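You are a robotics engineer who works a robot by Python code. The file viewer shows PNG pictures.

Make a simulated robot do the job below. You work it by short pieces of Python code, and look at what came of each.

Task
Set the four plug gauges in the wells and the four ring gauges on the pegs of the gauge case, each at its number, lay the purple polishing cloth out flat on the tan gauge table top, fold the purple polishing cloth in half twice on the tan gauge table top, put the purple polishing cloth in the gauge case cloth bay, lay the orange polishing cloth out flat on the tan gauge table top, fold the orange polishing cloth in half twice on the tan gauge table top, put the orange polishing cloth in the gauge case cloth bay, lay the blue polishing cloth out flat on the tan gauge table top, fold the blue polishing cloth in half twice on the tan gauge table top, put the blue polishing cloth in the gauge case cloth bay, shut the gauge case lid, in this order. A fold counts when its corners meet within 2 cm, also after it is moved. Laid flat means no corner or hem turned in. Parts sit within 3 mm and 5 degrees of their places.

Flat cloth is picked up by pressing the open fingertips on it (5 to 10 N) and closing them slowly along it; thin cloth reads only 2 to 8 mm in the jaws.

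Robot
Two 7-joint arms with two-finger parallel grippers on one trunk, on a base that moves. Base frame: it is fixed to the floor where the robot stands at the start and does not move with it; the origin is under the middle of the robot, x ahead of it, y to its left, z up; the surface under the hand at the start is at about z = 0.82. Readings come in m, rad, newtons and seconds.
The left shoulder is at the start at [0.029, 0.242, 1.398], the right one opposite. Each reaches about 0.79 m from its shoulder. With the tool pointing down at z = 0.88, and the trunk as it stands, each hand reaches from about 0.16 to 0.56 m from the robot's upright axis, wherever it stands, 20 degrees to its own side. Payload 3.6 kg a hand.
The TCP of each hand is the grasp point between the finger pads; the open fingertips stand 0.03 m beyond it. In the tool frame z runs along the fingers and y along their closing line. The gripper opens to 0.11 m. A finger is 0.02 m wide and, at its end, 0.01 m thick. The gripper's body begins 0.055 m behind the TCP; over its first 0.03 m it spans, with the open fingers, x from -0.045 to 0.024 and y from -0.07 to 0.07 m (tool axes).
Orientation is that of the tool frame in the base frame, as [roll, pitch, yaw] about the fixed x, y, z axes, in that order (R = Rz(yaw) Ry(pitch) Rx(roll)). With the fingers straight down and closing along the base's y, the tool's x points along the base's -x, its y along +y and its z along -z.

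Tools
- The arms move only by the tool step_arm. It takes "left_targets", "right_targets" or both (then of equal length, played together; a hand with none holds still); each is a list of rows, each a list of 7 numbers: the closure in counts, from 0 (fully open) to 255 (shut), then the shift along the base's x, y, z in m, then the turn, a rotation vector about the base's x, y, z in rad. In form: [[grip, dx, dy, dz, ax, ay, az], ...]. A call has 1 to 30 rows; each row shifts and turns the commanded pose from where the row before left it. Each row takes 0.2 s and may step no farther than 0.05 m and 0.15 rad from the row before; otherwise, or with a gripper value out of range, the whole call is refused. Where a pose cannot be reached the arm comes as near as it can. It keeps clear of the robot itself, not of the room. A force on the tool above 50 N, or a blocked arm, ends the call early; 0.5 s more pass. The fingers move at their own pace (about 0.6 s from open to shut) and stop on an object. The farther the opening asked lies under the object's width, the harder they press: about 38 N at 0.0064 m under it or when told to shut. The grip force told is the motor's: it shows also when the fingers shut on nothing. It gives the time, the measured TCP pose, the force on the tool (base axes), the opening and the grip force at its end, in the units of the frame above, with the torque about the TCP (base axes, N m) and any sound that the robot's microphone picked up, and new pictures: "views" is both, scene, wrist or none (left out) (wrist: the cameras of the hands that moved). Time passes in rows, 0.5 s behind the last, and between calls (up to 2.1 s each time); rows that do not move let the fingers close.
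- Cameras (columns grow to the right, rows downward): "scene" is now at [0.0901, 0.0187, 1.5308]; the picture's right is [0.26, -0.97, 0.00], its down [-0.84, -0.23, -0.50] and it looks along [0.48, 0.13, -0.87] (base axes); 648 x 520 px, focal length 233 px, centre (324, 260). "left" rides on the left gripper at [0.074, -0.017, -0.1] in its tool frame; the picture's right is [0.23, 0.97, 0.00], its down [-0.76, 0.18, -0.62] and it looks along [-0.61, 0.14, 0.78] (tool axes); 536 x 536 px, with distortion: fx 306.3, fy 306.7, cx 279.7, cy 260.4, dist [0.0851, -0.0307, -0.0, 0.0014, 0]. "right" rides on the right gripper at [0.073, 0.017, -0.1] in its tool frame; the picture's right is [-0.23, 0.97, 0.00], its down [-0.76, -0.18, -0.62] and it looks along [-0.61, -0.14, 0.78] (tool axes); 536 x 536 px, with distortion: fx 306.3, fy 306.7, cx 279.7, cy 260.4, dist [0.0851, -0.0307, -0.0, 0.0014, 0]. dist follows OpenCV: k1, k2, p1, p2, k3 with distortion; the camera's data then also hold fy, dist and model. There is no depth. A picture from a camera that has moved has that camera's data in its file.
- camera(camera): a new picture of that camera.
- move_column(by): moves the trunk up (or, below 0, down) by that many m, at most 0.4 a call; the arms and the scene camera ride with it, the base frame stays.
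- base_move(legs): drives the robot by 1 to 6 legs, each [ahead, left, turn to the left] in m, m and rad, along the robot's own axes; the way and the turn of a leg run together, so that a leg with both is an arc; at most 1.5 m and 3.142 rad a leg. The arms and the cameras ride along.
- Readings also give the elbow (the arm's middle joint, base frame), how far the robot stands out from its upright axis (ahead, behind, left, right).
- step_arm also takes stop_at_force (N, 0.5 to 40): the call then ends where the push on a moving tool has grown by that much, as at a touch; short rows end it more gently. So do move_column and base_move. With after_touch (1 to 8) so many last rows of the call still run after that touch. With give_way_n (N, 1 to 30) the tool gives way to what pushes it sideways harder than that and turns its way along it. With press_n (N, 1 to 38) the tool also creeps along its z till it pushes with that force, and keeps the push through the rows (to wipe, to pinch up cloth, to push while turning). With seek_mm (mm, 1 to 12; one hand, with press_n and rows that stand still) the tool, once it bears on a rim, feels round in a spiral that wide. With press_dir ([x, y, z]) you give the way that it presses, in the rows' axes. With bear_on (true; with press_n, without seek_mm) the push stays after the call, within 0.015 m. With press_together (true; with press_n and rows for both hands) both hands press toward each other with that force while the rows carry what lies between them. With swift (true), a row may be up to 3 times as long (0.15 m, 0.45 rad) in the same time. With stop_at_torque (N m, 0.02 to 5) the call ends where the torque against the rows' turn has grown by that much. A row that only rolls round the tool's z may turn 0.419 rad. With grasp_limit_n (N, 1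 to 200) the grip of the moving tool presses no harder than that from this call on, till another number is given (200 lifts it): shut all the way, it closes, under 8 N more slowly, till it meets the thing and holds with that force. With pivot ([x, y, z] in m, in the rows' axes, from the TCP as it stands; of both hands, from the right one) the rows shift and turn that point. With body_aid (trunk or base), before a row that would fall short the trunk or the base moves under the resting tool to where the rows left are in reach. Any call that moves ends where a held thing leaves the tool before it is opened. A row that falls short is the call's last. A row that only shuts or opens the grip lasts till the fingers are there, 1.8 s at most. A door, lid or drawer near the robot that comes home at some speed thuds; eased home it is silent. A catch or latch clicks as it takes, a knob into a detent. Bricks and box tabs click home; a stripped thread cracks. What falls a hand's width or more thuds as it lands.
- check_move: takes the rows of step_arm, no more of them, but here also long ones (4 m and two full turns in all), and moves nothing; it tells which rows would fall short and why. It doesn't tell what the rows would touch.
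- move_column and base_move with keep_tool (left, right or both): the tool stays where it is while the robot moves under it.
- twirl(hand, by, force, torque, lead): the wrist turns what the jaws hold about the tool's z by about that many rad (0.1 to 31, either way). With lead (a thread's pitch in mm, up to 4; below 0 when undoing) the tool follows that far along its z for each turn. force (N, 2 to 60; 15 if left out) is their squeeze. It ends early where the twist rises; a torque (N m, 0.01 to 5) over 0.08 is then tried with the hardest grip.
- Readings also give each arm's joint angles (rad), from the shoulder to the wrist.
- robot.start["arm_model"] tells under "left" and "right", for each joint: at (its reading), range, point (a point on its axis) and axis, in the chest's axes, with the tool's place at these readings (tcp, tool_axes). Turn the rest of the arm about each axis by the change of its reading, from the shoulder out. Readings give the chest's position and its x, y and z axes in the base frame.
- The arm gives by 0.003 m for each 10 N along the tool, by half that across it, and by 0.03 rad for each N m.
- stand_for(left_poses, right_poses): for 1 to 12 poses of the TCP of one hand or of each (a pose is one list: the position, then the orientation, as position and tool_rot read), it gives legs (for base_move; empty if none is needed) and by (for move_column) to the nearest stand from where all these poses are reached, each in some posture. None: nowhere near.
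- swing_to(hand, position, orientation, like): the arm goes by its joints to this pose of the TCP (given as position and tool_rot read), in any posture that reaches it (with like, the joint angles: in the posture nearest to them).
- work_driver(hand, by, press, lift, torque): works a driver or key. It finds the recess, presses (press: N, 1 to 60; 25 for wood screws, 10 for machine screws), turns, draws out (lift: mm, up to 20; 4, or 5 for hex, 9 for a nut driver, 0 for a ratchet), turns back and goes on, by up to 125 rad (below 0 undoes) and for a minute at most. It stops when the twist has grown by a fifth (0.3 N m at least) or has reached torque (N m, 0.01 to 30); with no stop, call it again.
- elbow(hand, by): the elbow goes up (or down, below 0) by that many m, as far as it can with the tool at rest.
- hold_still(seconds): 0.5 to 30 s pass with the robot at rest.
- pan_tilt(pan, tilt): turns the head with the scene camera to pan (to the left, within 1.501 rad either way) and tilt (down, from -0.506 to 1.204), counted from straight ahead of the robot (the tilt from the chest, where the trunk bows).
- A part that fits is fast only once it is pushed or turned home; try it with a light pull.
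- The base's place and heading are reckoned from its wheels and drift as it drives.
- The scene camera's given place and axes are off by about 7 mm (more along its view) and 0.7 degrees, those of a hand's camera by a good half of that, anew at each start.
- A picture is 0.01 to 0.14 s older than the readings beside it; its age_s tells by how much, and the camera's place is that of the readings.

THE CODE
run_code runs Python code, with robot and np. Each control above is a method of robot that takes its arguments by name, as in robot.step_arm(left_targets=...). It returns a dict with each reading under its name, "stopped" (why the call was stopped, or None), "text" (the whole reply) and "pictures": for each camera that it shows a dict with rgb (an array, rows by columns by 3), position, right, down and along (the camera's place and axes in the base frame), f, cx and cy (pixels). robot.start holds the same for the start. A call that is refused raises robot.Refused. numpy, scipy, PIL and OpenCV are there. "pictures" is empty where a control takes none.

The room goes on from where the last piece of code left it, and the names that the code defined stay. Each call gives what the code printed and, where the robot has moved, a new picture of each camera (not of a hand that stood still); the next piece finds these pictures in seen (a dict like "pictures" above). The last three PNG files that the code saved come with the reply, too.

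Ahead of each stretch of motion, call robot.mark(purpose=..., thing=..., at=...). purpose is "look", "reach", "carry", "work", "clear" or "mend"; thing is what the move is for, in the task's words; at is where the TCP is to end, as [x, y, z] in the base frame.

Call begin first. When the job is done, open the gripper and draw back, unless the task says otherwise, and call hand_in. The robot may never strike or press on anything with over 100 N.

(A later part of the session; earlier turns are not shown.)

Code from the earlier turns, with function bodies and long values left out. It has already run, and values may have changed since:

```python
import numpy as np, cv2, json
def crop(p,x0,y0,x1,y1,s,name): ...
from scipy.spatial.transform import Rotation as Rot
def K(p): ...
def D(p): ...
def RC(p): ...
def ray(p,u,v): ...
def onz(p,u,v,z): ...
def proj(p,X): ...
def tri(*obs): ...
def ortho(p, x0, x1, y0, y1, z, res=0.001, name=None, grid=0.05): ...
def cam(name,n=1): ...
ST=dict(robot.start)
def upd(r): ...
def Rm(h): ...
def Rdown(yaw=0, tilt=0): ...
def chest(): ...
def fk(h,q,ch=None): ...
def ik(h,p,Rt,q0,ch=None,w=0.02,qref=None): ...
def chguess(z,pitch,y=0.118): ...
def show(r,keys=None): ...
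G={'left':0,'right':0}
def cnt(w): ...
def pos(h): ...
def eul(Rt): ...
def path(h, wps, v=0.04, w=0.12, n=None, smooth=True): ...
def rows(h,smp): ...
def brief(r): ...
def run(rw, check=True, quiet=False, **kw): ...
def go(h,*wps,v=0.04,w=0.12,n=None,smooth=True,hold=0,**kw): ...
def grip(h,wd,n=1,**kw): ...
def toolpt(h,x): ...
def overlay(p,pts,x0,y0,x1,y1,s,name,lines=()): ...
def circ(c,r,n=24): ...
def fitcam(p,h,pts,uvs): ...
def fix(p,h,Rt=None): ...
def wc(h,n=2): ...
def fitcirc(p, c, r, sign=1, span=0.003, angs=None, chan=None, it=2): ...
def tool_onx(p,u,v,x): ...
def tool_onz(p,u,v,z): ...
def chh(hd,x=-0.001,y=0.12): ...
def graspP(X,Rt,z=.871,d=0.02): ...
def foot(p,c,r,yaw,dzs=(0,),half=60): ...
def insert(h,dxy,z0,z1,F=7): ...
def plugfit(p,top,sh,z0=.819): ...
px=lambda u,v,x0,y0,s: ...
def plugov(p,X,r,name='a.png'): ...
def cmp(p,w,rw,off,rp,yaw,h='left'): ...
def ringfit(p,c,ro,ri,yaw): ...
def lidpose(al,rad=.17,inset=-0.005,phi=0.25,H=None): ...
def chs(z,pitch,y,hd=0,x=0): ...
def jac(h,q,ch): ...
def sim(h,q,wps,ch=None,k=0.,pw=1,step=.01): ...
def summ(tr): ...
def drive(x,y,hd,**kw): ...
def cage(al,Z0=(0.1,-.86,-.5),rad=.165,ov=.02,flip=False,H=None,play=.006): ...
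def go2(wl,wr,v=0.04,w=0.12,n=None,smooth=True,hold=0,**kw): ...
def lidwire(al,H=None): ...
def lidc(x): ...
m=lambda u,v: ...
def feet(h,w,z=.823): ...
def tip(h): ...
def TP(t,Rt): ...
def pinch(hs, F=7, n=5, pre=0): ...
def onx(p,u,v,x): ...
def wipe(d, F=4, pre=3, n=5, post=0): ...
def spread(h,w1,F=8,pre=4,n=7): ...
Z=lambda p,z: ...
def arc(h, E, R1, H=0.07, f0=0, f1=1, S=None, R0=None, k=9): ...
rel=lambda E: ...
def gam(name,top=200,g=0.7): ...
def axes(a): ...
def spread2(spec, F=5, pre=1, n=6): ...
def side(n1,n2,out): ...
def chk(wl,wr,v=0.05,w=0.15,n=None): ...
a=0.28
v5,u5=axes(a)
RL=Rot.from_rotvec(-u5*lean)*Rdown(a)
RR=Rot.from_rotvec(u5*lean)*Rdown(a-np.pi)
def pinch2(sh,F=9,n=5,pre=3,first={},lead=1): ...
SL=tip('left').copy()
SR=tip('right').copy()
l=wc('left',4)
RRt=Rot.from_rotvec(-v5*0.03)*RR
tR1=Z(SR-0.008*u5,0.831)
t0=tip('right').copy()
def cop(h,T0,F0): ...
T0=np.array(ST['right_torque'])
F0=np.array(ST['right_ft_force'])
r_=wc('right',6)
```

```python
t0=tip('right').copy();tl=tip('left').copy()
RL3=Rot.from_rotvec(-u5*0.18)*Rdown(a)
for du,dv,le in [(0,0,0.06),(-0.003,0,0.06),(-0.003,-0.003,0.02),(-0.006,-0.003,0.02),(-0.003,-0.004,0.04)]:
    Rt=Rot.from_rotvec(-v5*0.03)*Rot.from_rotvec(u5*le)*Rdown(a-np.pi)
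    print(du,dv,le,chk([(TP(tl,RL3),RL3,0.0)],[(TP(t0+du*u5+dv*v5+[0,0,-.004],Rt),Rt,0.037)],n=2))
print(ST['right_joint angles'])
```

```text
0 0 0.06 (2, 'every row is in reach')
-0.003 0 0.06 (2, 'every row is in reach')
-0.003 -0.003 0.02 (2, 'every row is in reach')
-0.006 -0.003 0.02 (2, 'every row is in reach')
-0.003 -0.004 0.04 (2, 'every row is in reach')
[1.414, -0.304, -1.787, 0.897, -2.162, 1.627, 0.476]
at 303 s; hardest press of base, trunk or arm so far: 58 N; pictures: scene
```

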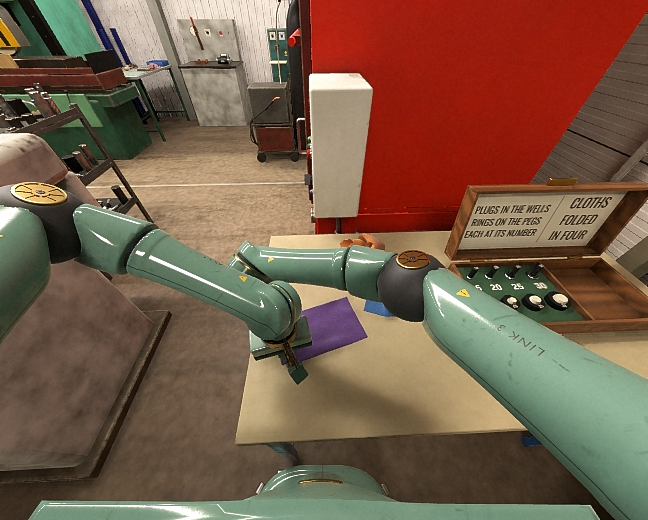

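```python
RRu=Rot.from_rotvec(-v5*0.03)*Rot.from_rotvec(u5*0.02)*Rdown(a-np.pi)
r=go2([(TP(tl,RL3),RL3,0.0)],[(TP(t0-0.003*u5-0.003*v5+[0,0,.001],RRu),RRu,0.0385)],n=2,quiet=True)
T0=np.array(ST['right_torque']);F0=np.array(ST['right_ft_force'])
r=run({'right':[[G['right'],0,0,0,0,0,0]]*3},check=False,press_n=10)
print(cop('right',T0,F0))
r_=wc('right',6);crop(r_,170,130,370,300,4.8,'r.png');gam('r.png',200,0.9)
```

```text
t 304.8
 left p [0.3104, 0.6149, 0.8639] rot [-3.14, 0.171, -2.866] F [0.2, -0.2, -0.1] w 0.0034 gf 14.8 elbow [0.32 0.85 1.21] q [ 1.7  0.3 -2.2  2.1  1.5 -1.3  2.6]
 right p [0.3968, 0.6548, 0.8546] rot [3.117, 0.019, 0.274] F [0.7, -1.1, 11.5] w 0.0367 gf 0.7 elbow [0.3  0.4  1.12] q [ 1.4 -0.3 -1.8  1.  -2.2  1.6  0.6]
 >> right joints allow a turn about the tool's z of: [2.618, -3.491]
(array([ 0.0025, -0.0071]), array([  0. ,   1.6, -11.5]))
at 305 s; hardest press of base, trunk or arm so far: 58 N; pictures: scene, right, left, r.png
```

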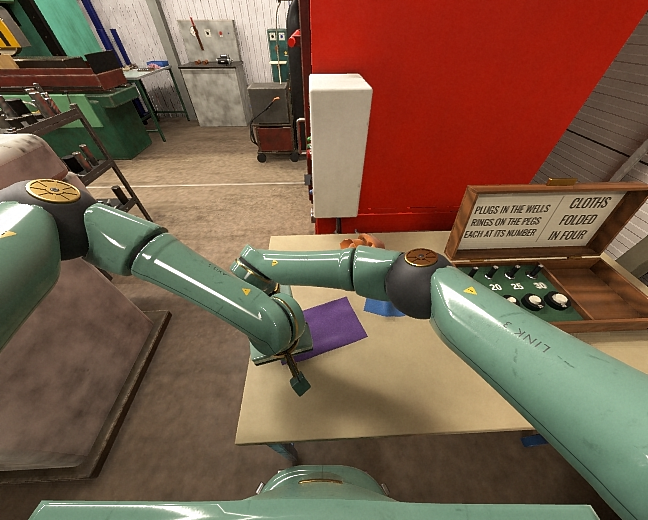

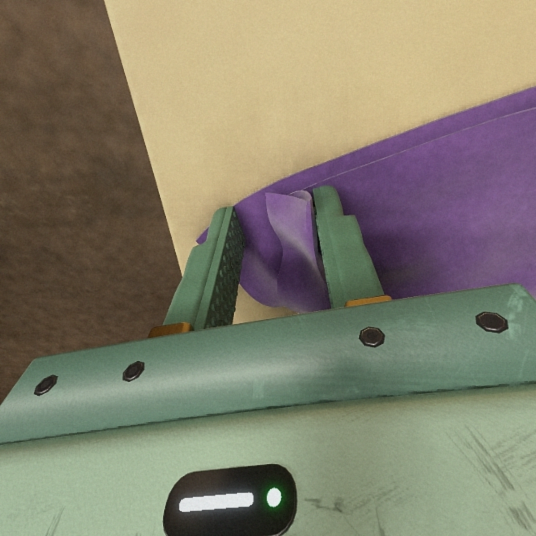

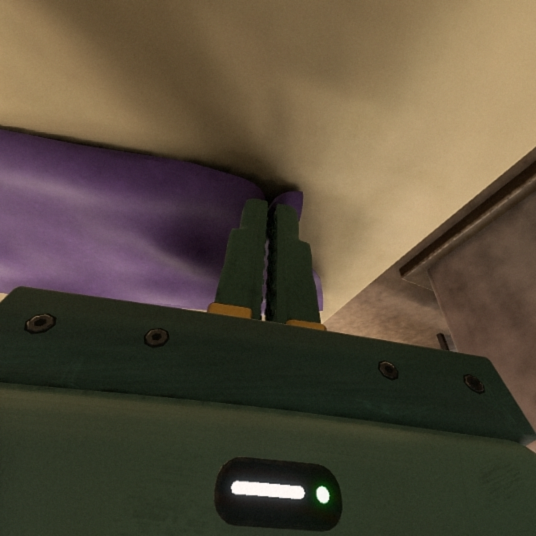

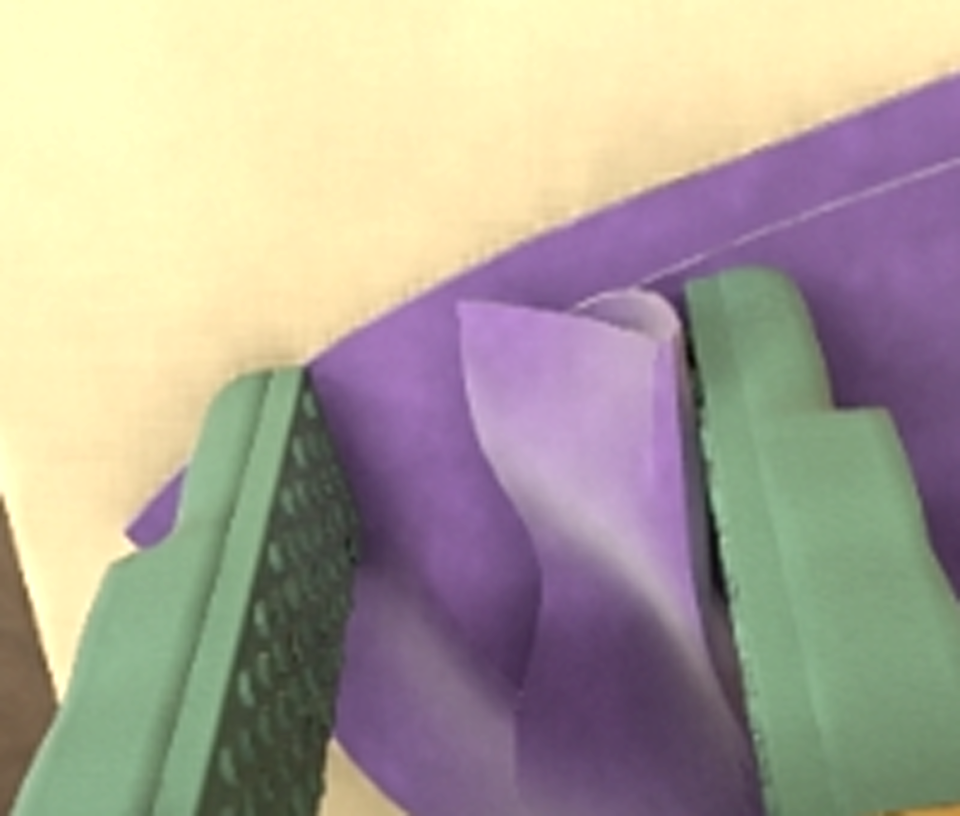

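```python
r=pinch2({'right':-0.014*u5},F=10,n=6,pre=1)
r_=wc('right',6);crop(r_,170,130,370,300,4.8,'r.png');gam('r.png',200,0.9)
```

```text
t 307.4
 left p [0.31, 0.615, 0.8641] rot [-3.138, 0.171, -2.866] F [-0.1, 0.2, -0.1] w 0.0034 gf 14.2 elbow [0.32 0.85 1.21] q [ 1.7  0.3 -2.2  2.1  1.5 -1.3  2.6]
 right p [0.4002, 0.6419, 0.8546] rot [3.114, 0.017, 0.279] F [-1.4, 0.5, 10.7] w 0.0034 gf 38.3 elbow [0.3  0.39 1.13] q [ 1.4 -0.2 -1.8  1.  -2.2  1.6  0.6]
 >> right joints allow a turn about the tool's z of: [2.618, -3.665]
at 307 s; hardest press of base, trunk or arm so far: 58 N; pictures: scene, right, r.png
```

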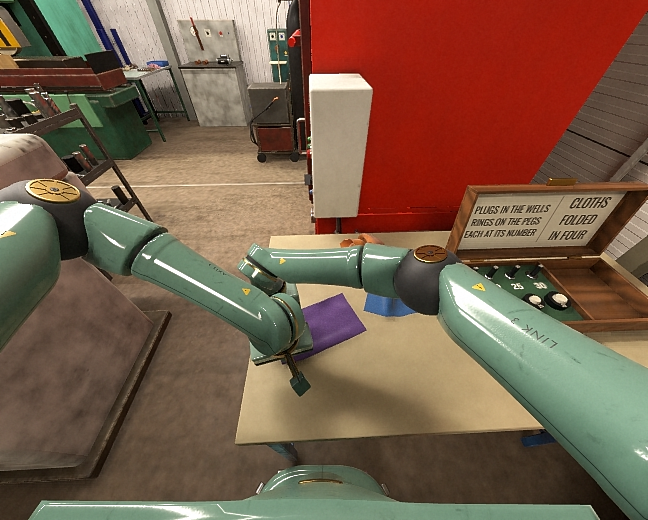

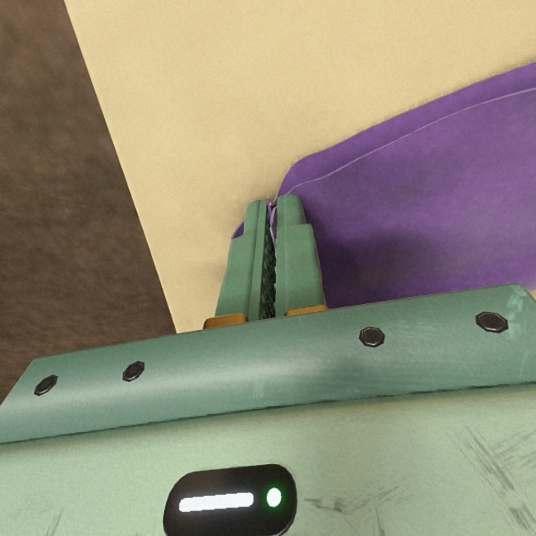

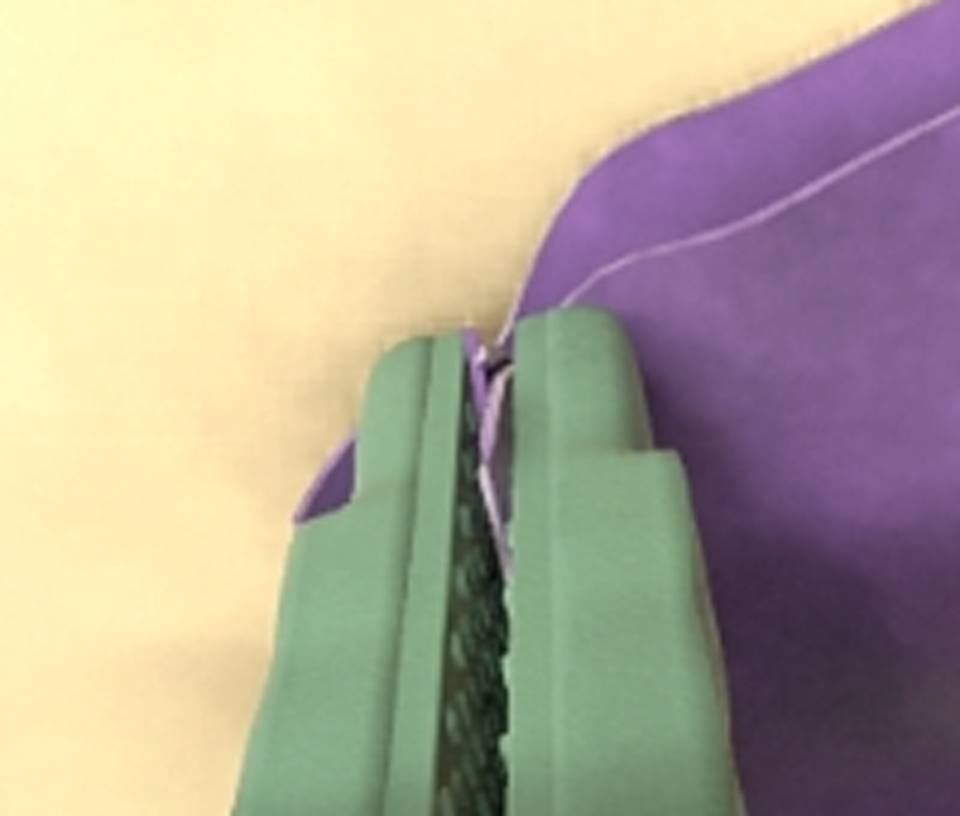

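```python
s=cam('scene',5);ortho(s,0.25,0.55,0.35,0.75,0.824,0.0004,'s.png')
print(tip('left'),tip('right'))
def blob(p,col,x0,x1,y0,y1,z=0.824,res=0.0005):
    im=ortho(p,x0,x1,y0,y1,z,res).astype(float);R_,G_,B_=im[...,0],im[...,1],im[...,2]
    m={'purple':(B_>G_+8)&(R_>G_+5),'blue':(B_>R_+25),'orange':(R_>G_*1.38)&(R_>B_*1.9)}[col].astype(np.uint8)
    m=cv2.morphologyEx(m,cv2.MORPH_OPEN,np.ones((3,3)))
    c=max(cv2.findContours(m,cv2.RETR_EXTERNAL,cv2.CHAIN_APPROX_NONE)[0],key=cv2.contourArea)
    ap=cv2.approxPolyDP(c,0.004/res,True)[:,0]
    return np.c_[x1-ap[:,1]*res,y1-ap[:,0]*res].round(4),cv2.contourArea(c)*res*res
print(blob(s,'purple',0.2,0.6,0.3,0.75))
```

```text
[0.3149 0.6163 0.8345] [0.3999 0.641  0.8246]
(array([[0.498 , 0.4835],
       [0.4465, 0.594 ],
       [0.347 , 0.5605],
       [0.334 , 0.564 ],
       [0.3215, 0.603 ],
       [0.313 , 0.6015],
       [0.3195, 0.575 ],
       [0.386 , 0.4325]]), 0.016493625)
at 307 s; hardest press of base, trunk or arm so far: 58 N; pictures: s.png
```

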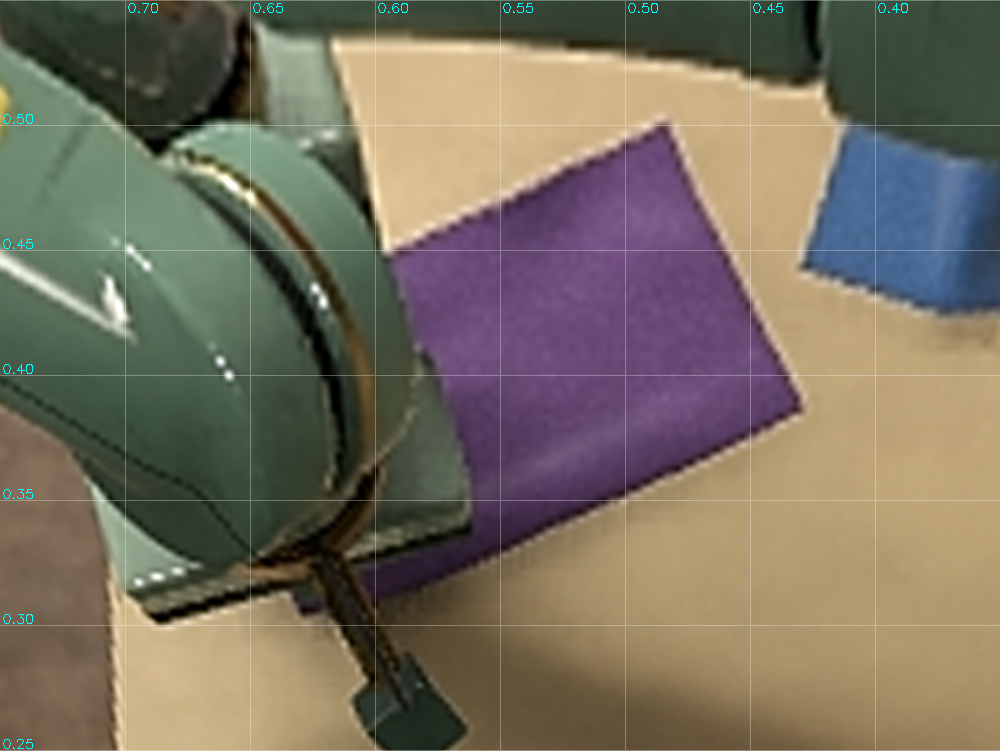

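```python
def sync(wps,**kw):
    # wps: hand -> list of (p,R,width), one row each
    return run({h:rows(h,[(np.array(p,float),R_,cnt(w_)) for p,R_,w_ in x]) for h,x in wps.items()},**kw)
```

```text
at 307 s; hardest press of base, trunk or arm so far: 58 N; pictures: none, as the robot has not moved
```

```python
def sync(wps,**kw):
    return run({h:rows(h,[(np.array(p,float),R_,cnt(w_)) for p,R_,w_ in x]) for h,x in wps.items()},**kw)
def arc2(S,E,R0,R1,H,fs):
    out=[]
    for f in fs:
        ph=f*np.pi;t=S+(np.array(E)-S)*(1-np.cos(ph))/2+np.array([0,0,H*np.sin(ph)])
        g=min(1,max(0,f/0.65));Rt=Rot.from_rotvec((R1*R0.inv()).as_rotvec()*g)*R0
        out.append((TP(t,Rt),Rt,0.0))
    return out
a6=0.436;v6,u6=axes(a6);T6=Rot.from_rotvec(v6*0.3)
RL6=T6*Rot.from_rotvec(-u6*0.17)*Rdown(a6);RR6=T6*Rot.from_rotvec(u6*0.13)*Rdown(a6-np.pi)
SL=tip('left').copy();SR=tip('right').copy()
EL=np.array([0.3739,0.474,0.836]);ER=np.array([0.4555,0.5296,0.836])
fs=np.r_[0.04,np.linspace(0.1,0.76,10),0.8]
robot.mark(purpose='work',thing='purple polishing cloth',at=list(TP(EL,RL6)))
r=sync({'left':arc2(SL,EL,Rm('left'),RL6,0.05,fs),'right':arc2(SR,ER,Rm('right'),RR6,0.045,fs)})
l=wc('left',4);r_=wc('right',4)
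crop(l,60,60,460,340,2.4,'l.png');crop(r_,100,40,500,320,2.4,'r.png');gam('l.png');gam('r.png')
s=cam('scene',4);ortho(s,0.25,0.55,0.35,0.75,0.824,0.0004,'s.png')
```

```text
NOT RUN: left hand would fall short: row 10, 12 (row 10: the arm would meet the other arm; short by 0.013 m and 0.017 rad; the last pose is in reach with the trunk moved by 0.05 m; with body_aid the robot looks for a place from which the rows are in reach)
Traceback (most recent call last):
  File "code145", line 16, in <module>
    r=sync({'left':arc2(SL,EL,Rm('left'),RL6,0.05,fs),'right':arc2(SR,ER,Rm('right'),RR6,0.045,fs)})
  File "code145", line 2, in sync
    return run({h:rows(h,[(np.array(p,float),R_,cnt(w_)) for p,R_,w_ in x]) for h,x in wps.items()},**kw)
  File "code15", line 40, in run
    if 'fall short' in t: print('NOT RUN:',t);raise RuntimeError('reach')
                                              ^^^^^^^^^^^^^^^^^^^^^^^^^^^
RuntimeError: reach
at 307 s; hardest press of base, trunk or arm so far: 58 N; pictures: scene
```

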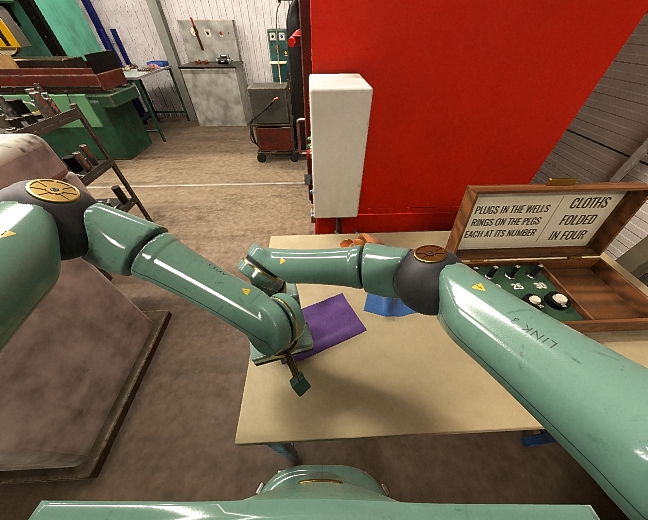

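```python
def chks(wps):
    return robot.check_move(**{h+'_targets':rows(h,[(np.array(p,float),R_,cnt(w_)) for p,R_,w_ in x]) for h,x in wps.items()})['text'][:150]
fa=np.r_[0.04,np.linspace(0.1,0.76,10),0.8,0.87,0.94,1]
for tl_,ll,tr_,lr in [(0.3,0.3,0.3,0.13),(0.15,0.2,0.3,0.15),(0.15,0.3,0.3,0.15),(0.2,0.3,0.25,0.22),(0.1,0.25,0.35,0.2),(0.25,0.4,0.3,0.2)]:
    RL6=Rot.from_rotvec(v6*tl_)*Rot.from_rotvec(-u6*ll)*Rdown(a6);RR6=Rot.from_rotvec(v6*tr_)*Rot.from_rotvec(u6*lr)*Rdown(a6-np.pi)
    print(tl_,ll,tr_,lr,chks({'left':arc2(SL,EL,Rm('left'),RL6,0.05,fa),'right':arc2(SR,ER,Rm('right'),RR6,0.045,fa)}))
```

```text
0.3 0.3 0.3 0.13 every row is in reach
0.15 0.2 0.3 0.15 every row is in reach
0.15 0.3 0.3 0.15 every row is in reach
0.2 0.3 0.25 0.22 every row is in reach
0.1 0.25 0.35 0.2 every row is in reach
0.25 0.4 0.3 0.2 every row is in reach
at 307 s; hardest press of base, trunk or arm so far: 58 N; pictures: scene
```

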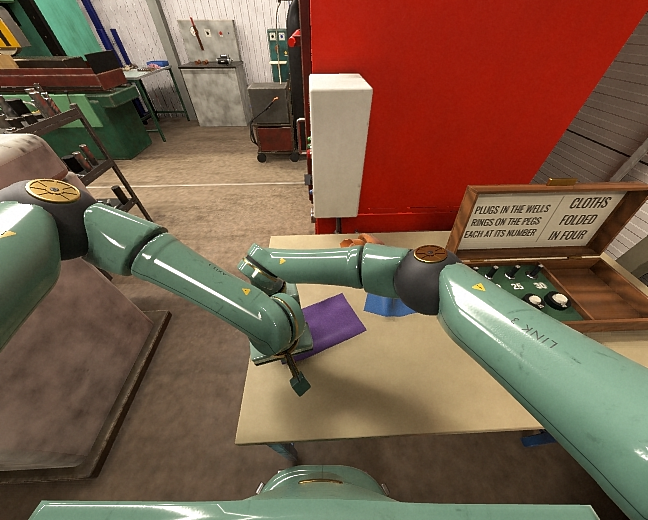

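```python
RL6=Rot.from_rotvec(v6*0.25)*Rot.from_rotvec(-u6*0.28)*Rdown(a6);RR6=Rot.from_rotvec(v6*0.3)*Rot.from_rotvec(u6*0.14)*Rdown(a6-np.pi)
robot.mark(purpose='work',thing='purple polishing cloth',at=list(TP(EL,RL6)))
r=sync({'left':arc2(SL,EL,Rm('left'),RL6,0.05,fs),'right':arc2(SR,ER,Rm('right'),RR6,0.045,fs)})
l=wc('left',4);r_=wc('right',4)
crop(l,60,60,460,340,2.4,'l.png');crop(r_,100,40,500,320,2.4,'r.png');gam('l.png');gam('r.png')
s=cam('scene',4);ortho(s,0.25,0.55,0.35,0.75,0.824,0.0004,'s.png')
```

```text
t 310.3
 left p [0.3661, 0.4775, 0.8936] rot [2.88, 0.281, -2.77] F [3.0, 1.5, -0.2] w 0.0031 gf 14.6 elbow [0.31 0.67 1.21] q [ 1.7 -0.3 -2.1  1.4  2.1 -1.7  2.6]
 right p [0.4577, 0.5317, 0.8859] rot [-2.838, 0.141, 0.482] F [-2.5, -2.0, -0.2] w 0.0034 gf 37.6 elbow [0.32 0.28 1.13] q [ 1.4  0.1 -1.6  1.  -1.9  1.6 -0.1]
 >> left joints allow a turn about the tool's z of: [5.934, -0.524]
 >> right joints allow a turn about the tool's z of: [2.793, -2.967]
at 310 s; hardest press of base, trunk or arm so far: 58 N; pictures: scene, right, left, l.png, r.png, s.png
```

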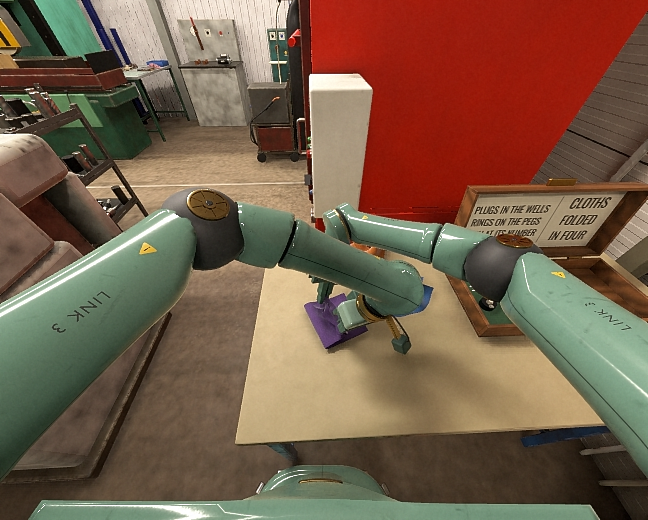

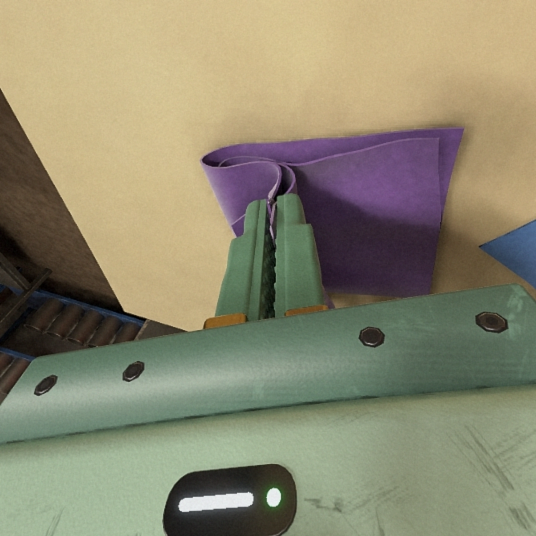

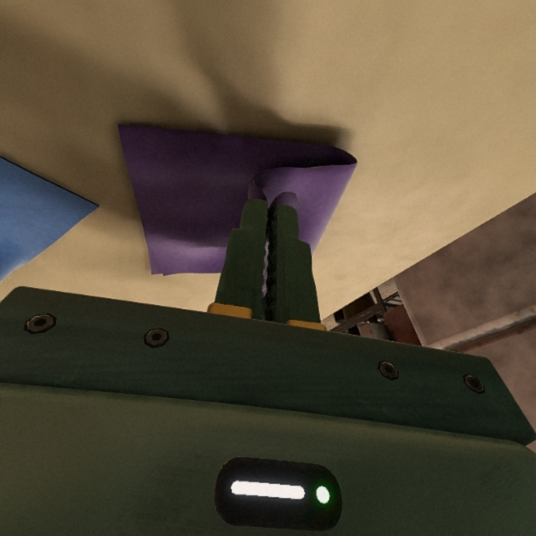

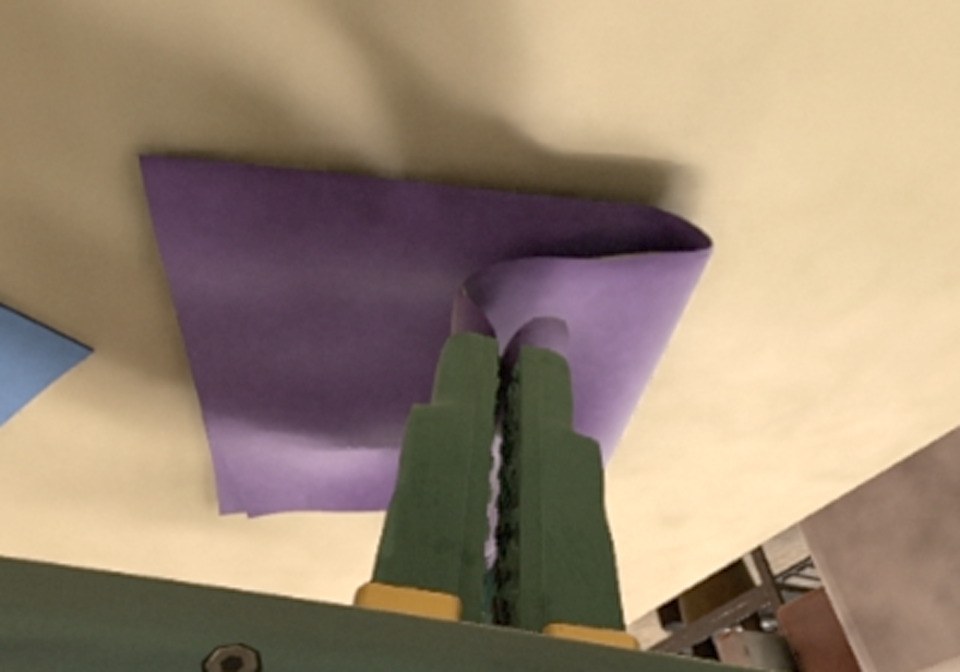

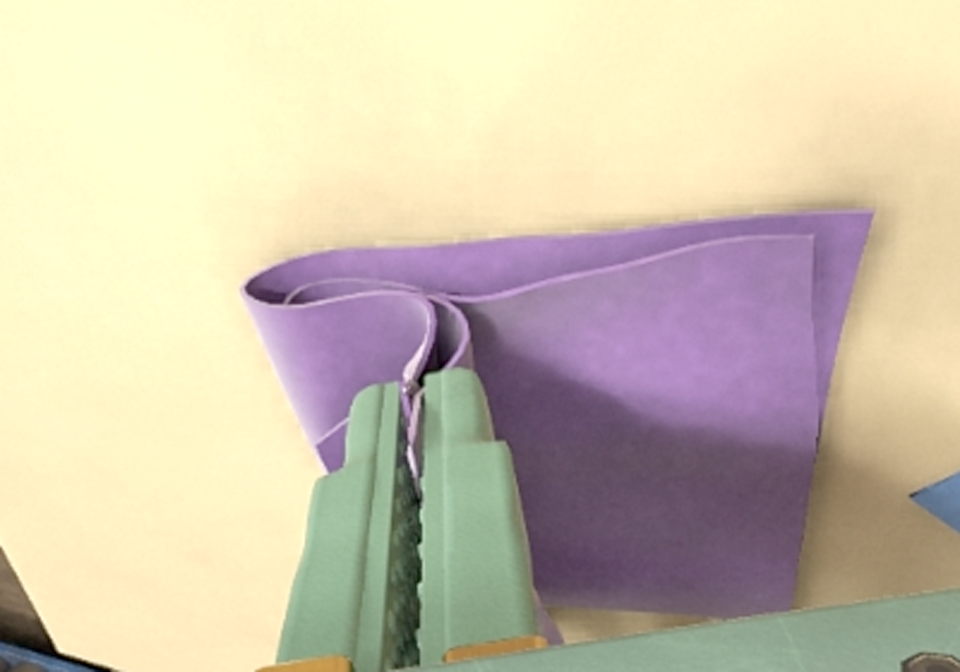

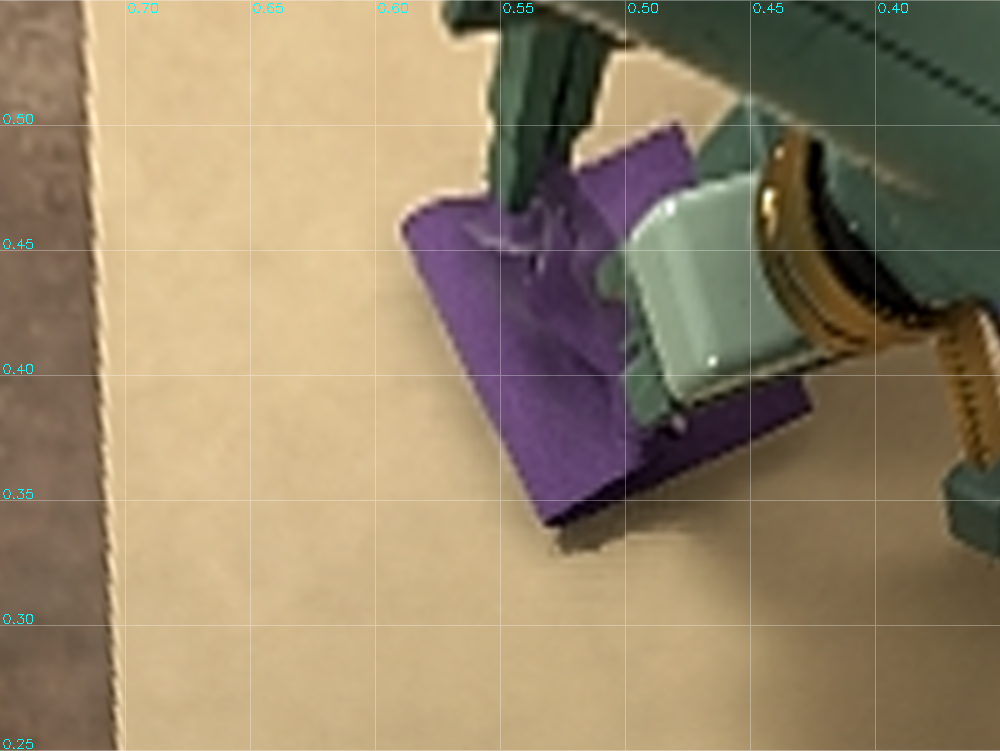

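```python
def co(P): return np.round([P@v6,P@u6],4)
pts={'botcorner':onz(r_,*px(873,211,100,40,2.4),.822),'topcorner':onz(r_,*px(813,236,100,40,2.4),.825),'loopfar':onz(r_,*px(243,290,100,40,2.4),.829),'innerloop':onz(r_,*px(287,300,100,40,2.4),.829),
'foldcorner':onz(l,*px(139,156,60,60,2.4),.824),'loopnear':onz(l,*px(712,243,60,60,2.4),.83),'tipL':tip('left'),'tipR':tip('right'),'EL':EL,'ER':ER}
for k,P in pts.items(): print(k,P.round(4),co(P))
print('loopfar',tri((r_,*px(243,290,100,40,2.4)),(s,*proj(s,np.array([[0.458,0.589,0.824]]))[0])))
print('loopnear',tri((l,*px(712,243,60,60,2.4)),(s,*proj(s,np.array([[0.340,0.533,0.824]]))[0])))
```

```text
botcorner [0.4962 0.4757 0.822 ] [0.6507 0.2217]
topcorner [0.4907 0.4831 0.825 ] [0.6488 0.2306]
loopfar [0.4417 0.5901 0.829 ] [0.6496 0.3484]
innerloop [0.4432 0.5795 0.829 ] [0.6464 0.3381]
foldcorner [0.385 0.421 0.824] [0.5268 0.219 ]
loopnear [0.3374 0.5332 0.83  ] [0.531  0.3408]
tipL [0.3708 0.4876 0.8658] [0.542  0.2854]
tipR [0.45   0.5378 0.8576] [0.635  0.2974]
EL [0.3739 0.474  0.836 ] [0.5391 0.2718]
ER [0.4555 0.5296 0.836 ] [0.6365 0.2877]
loopfar (array([0.4489, 0.587 , 0.8377]), [0.0007, 0.0007])
loopnear (array([0.3373, 0.533 , 0.8302]), [0.0, 0.0])
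at 310 s; hardest press of base, trunk or arm so far: 58 N; pictures: none, as the robot has not moved
```

```python
def vu(v_,u_,z): return v_*v6+u_*u6+np.array([0,0,z])
EL=vu(0.541,0.266,0.836);ER=vu(0.633,0.2837,0.836)
mk=lambda E,R_:[(TP(E+0.007*u6+[0,0,.018],R_),R_,0),(TP(E+0.002*u6+[0,0,.009],R_),R_,0),(TP(E+[0,0,.003],R_),R_,0),(TP(E,R_),R_,0)]
r=sync({'left':mk(EL,RL6),'right':mk(ER,RR6)},quiet=True)
robot.mark(purpose='clear',thing='purple polishing cloth',at=list(TP(EL+[0,0,.04],RL6)))
RL7=Rot.from_rotvec(-u6*0.2)*Rdown(a6);RR7=Rot.from_rotvec(u6*0.1)*Rdown(a6-np.pi)
def mid(Ra,Rb,g): return Rot.from_rotvec((Rb*Ra.inv()).as_rotvec()*g)*Ra
def relz(E,Ra,Rb):
    return [(TP(E+du*u6+[0,0,dz],mid(Ra,Rb,g)),mid(Ra,Rb,g),w_) for du,dz,g,w_ in[(-0.002,0.002,0,0.012),(-0.005,0.005,0,0.026),(-0.007,0.009,0.1,0.04),(-0.007,0.018,0.3,0.044),(-0.004,0.03,0.6,0.044),(0.002,0.04,0.9,0.044),(0.005,0.043,1,0.044)]]
r=sync({'left':relz(EL,RL6,RL7),'right':relz(ER,RR6,RR7)})
l=wc('left',5);r_=wc('right',5)
crop(l,100,60,420,320,3,'l.png');crop(r_,130,60,450,320,3,'r.png');gam('l.png');gam('r.png',230,0.9)
s=cam('scene',4);ortho(s,0.28,0.55,0.38,0.68,0.826,0.0003,'s.png')
```

```text
t 313.9
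 left p [0.3694, 0.4718, 0.9079] rot [-3.138, 0.197, -2.711] F [-0.3, -0.7, -0.2] w 0.0442 gf 0.1 elbow [0.33 0.73 1.2 ] q [ 1.7 -0.1 -1.9  1.6  1.8 -1.5  2.6]
 right p [0.455, 0.5321, 0.9095] rot [3.14, 0.098, 0.431] F [0.2, 0.0, -0.1] w 0.0442 gf 0.0 elbow [0.33 0.3  1.17] q [ 1.6  0.1 -1.8  1.2 -2.1  1.7  0.2]
 >> left joints allow a turn about the tool's z of: [5.585, -0.698]
 >> right joints allow a turn about the tool's z of: [3.142, -3.142]
at 314 s; hardest press of base, trunk or arm so far: 58 N; pictures: scene, right, left, l.png, r.png, s.png
```

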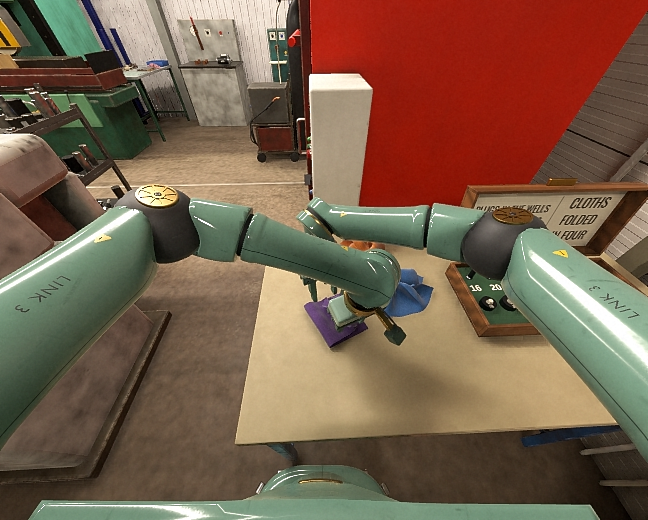

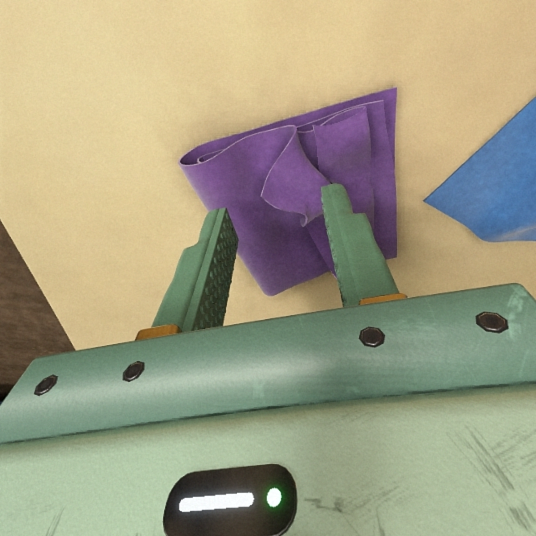

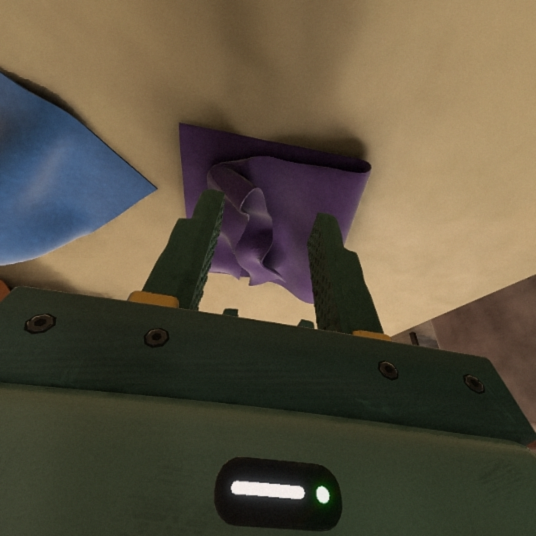

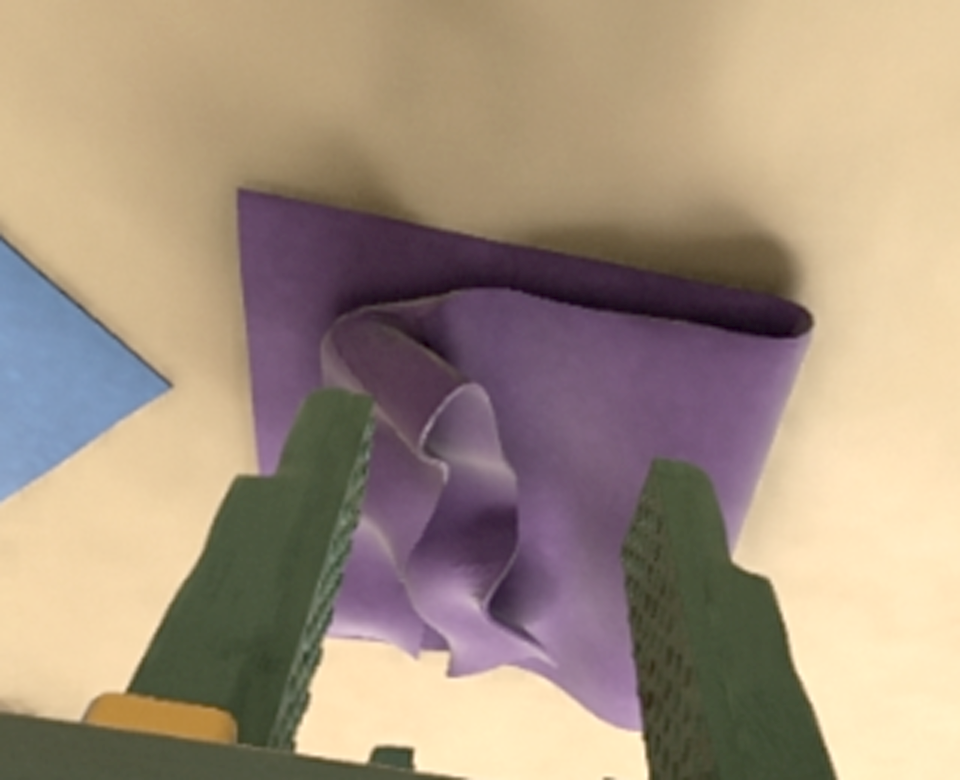

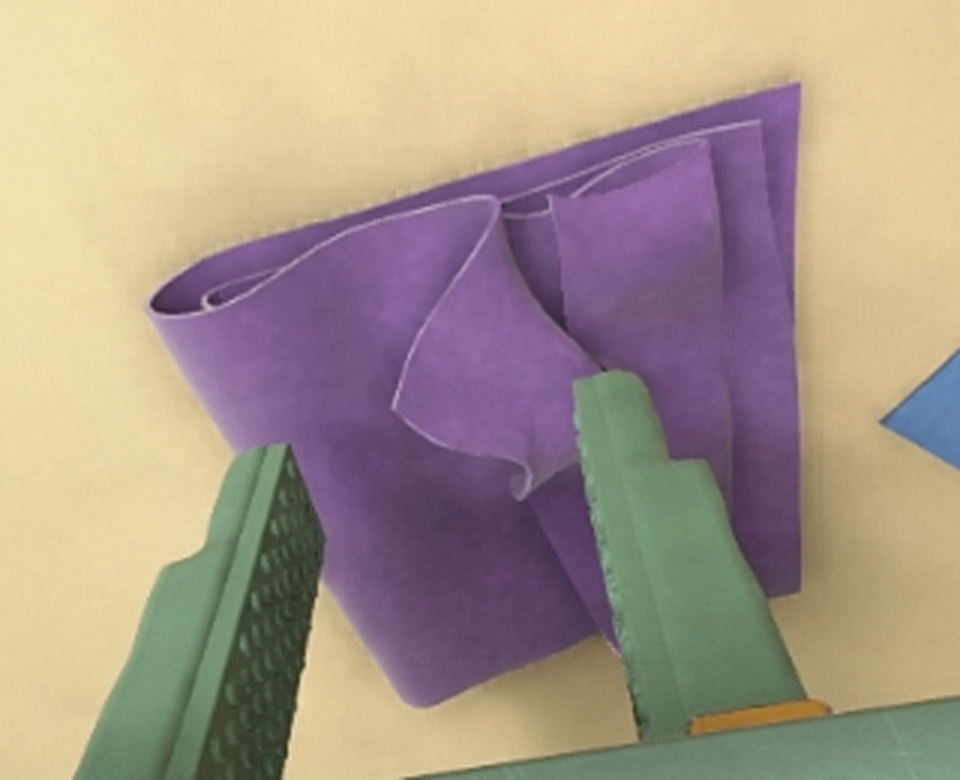

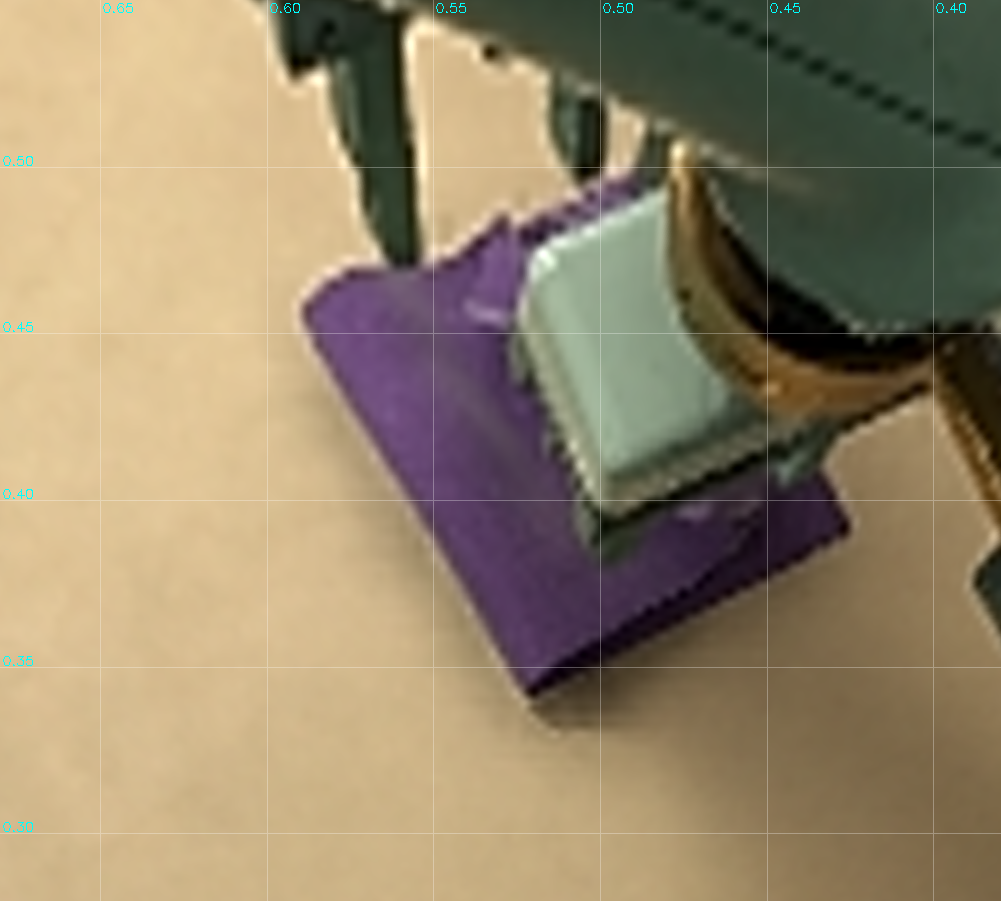

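```python
cr=lambda u_,v_:(r_,*px(u_,v_,130,60,3));cl=lambda u_,v_:(l,*px(u_,v_,100,60,3))
for k,a_,b_ in [('outer corner',(393,408),(556,666)),('inner corner',(550,196),(418,657)),('outer bend',(498,200),(450,675)),('hem kink',(520,497),(485,605))]:
    P,e=tri(cr(*a_),cl(*b_));print(k,co(P),P[2].round(4),e)
for k,a_,z in [('inner crease far',(708,143),.828),('inner crease mid',(728,430),.83),('inner edge',(566,330),.83),('2nd corner',(760,121),.824),('bottom corner',(801,83),.822),('loop far',(147,302),.83),('inner loop',(203,302),.828),('fold corner',(801,592),.823)]:
    print(k,co(onz(*cr(*a_),z)))
for k,a_,z in [('fold corner',(238,188),.823),('near crease',(322,350),.832),('near tip',(470,385),.85),('near tip',(470,385),.84),('loop near',(813,322),.828),('near edge',(500,290),.83)]:
    print(k,co(onz(*cl(*a_),z)))
crop(r_,220,90,400,260,5.5,'r.png');gam('r.png',230,0.9);crop(l,180,130,320,300,5.5,'l.png');gam('l.png',170,0.7)
```

```text
outer corner [0.6284 0.3012] 0.8478 [0.0015, 0.0015]
inner corner [0.654  0.2656] 0.8335 [0.0013, 0.0013]
outer bend [0.6566 0.2751] 0.8361 [0.0008, 0.0008]
hem kink [0.6043 0.2797] 0.8517 [0.0028, 0.0028]
inner crease far [0.6536 0.2385]
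inner crease mid [0.5939 0.2364]
inner edge [0.6262 0.2675]
2nd corner [0.6534 0.2287]
bottom corner [0.657  0.2214]
loop far [0.6514 0.3458]
inner loop [0.6482 0.3362]
fold corner [0.5317 0.2174]
fold corner [0.5324 0.2153]
near crease [0.5571 0.2331]
near tip [0.5442 0.2634]
near tip [0.5517 0.2636]
loop near [0.5292 0.3275]
near edge [0.536 0.266]
at 314 s; hardest press of base, trunk or arm so far: 58 N; pictures: r.png, l.png
```

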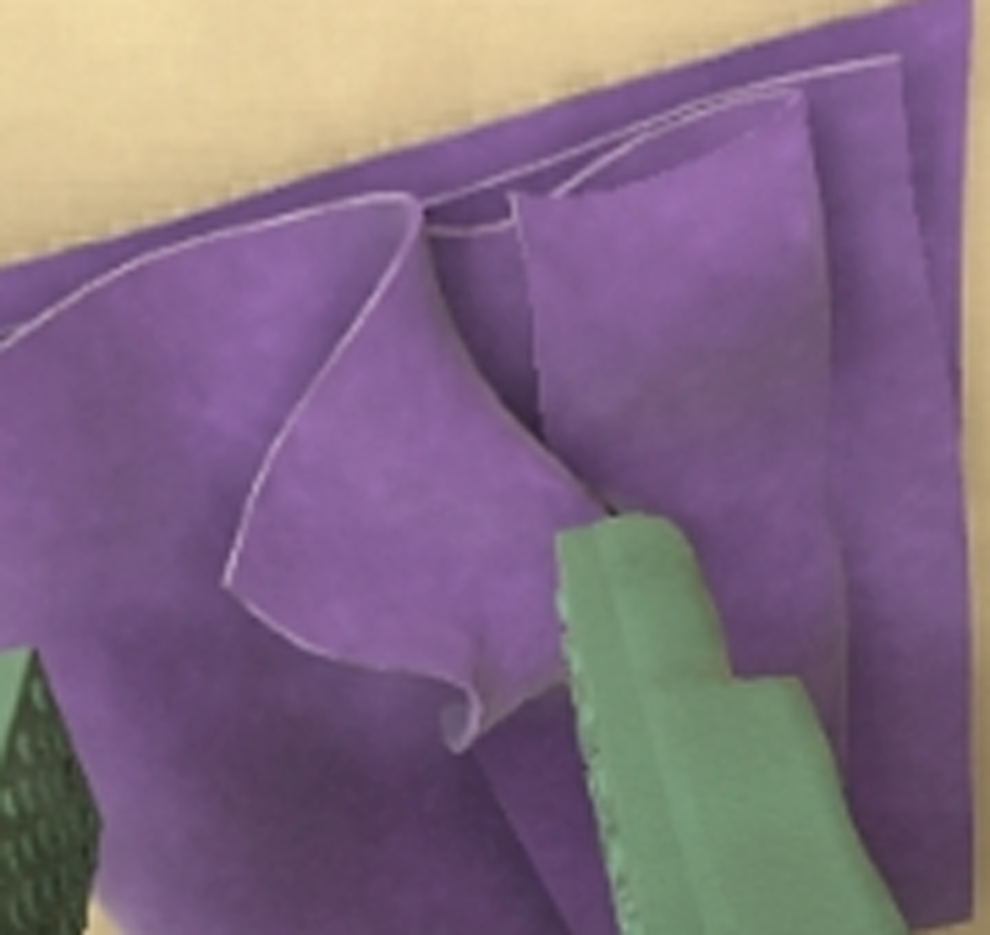

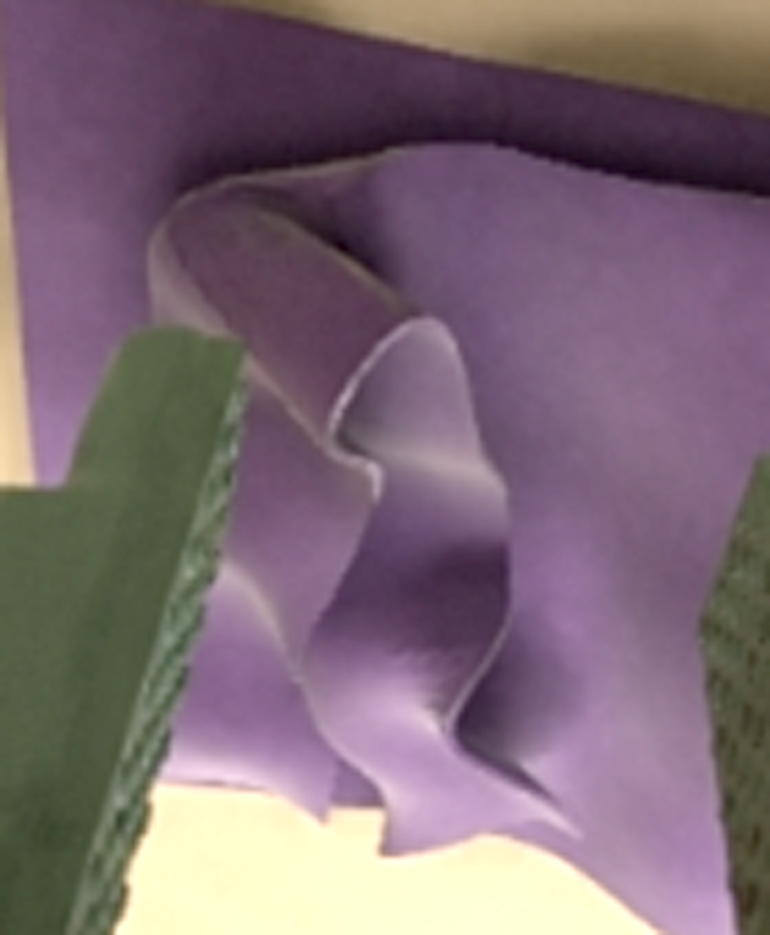

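```python
RL8=Rot.from_rotvec(v6*-0.02)*Rot.from_rotvec(-u6*0.17)*Rdown(a6);RR8=Rot.from_rotvec(u6*0.08)*Rdown(a6-np.pi)
cL=vu(0.552,0.293,0.831);cR=vu(0.646,0.2925,0.831)
wl=[(TP(cL+[0,0,.035],RL8),RL8,0.0),(TP(cL,RL8),RL8,0.0)];wr=[(TP(cR+[0,0,.035],RR8),RR8,0.025),(TP(cR,RR8),RR8,0.025)]
print(chk(wl+[(TP(cL-0.034*u6-[0,0,.005],RL8),RL8,0.068)],wr+[(TP(cR-0.029*u6-[0,0,.005],RR8),RR8,0.083)],v=0.012))
robot.mark(purpose='work',thing='purple polishing cloth',at=list(TP(cL,RL8)))
r=go2(wl,wr,v=0.014,quiet=True)
l=wc('left',4);r_=wc('right',4)
crop(l,150,100,400,320,3.8,'l.png');crop(r_,170,100,420,320,3.8,'r.png');gam('l.png',170);gam('r.png',230,0.9)
```

```text
(10, 'every row is in reach')
at 316 s; hardest press of base, trunk or arm so far: 58 N; pictures: scene, right, left, l.png, r.png
```

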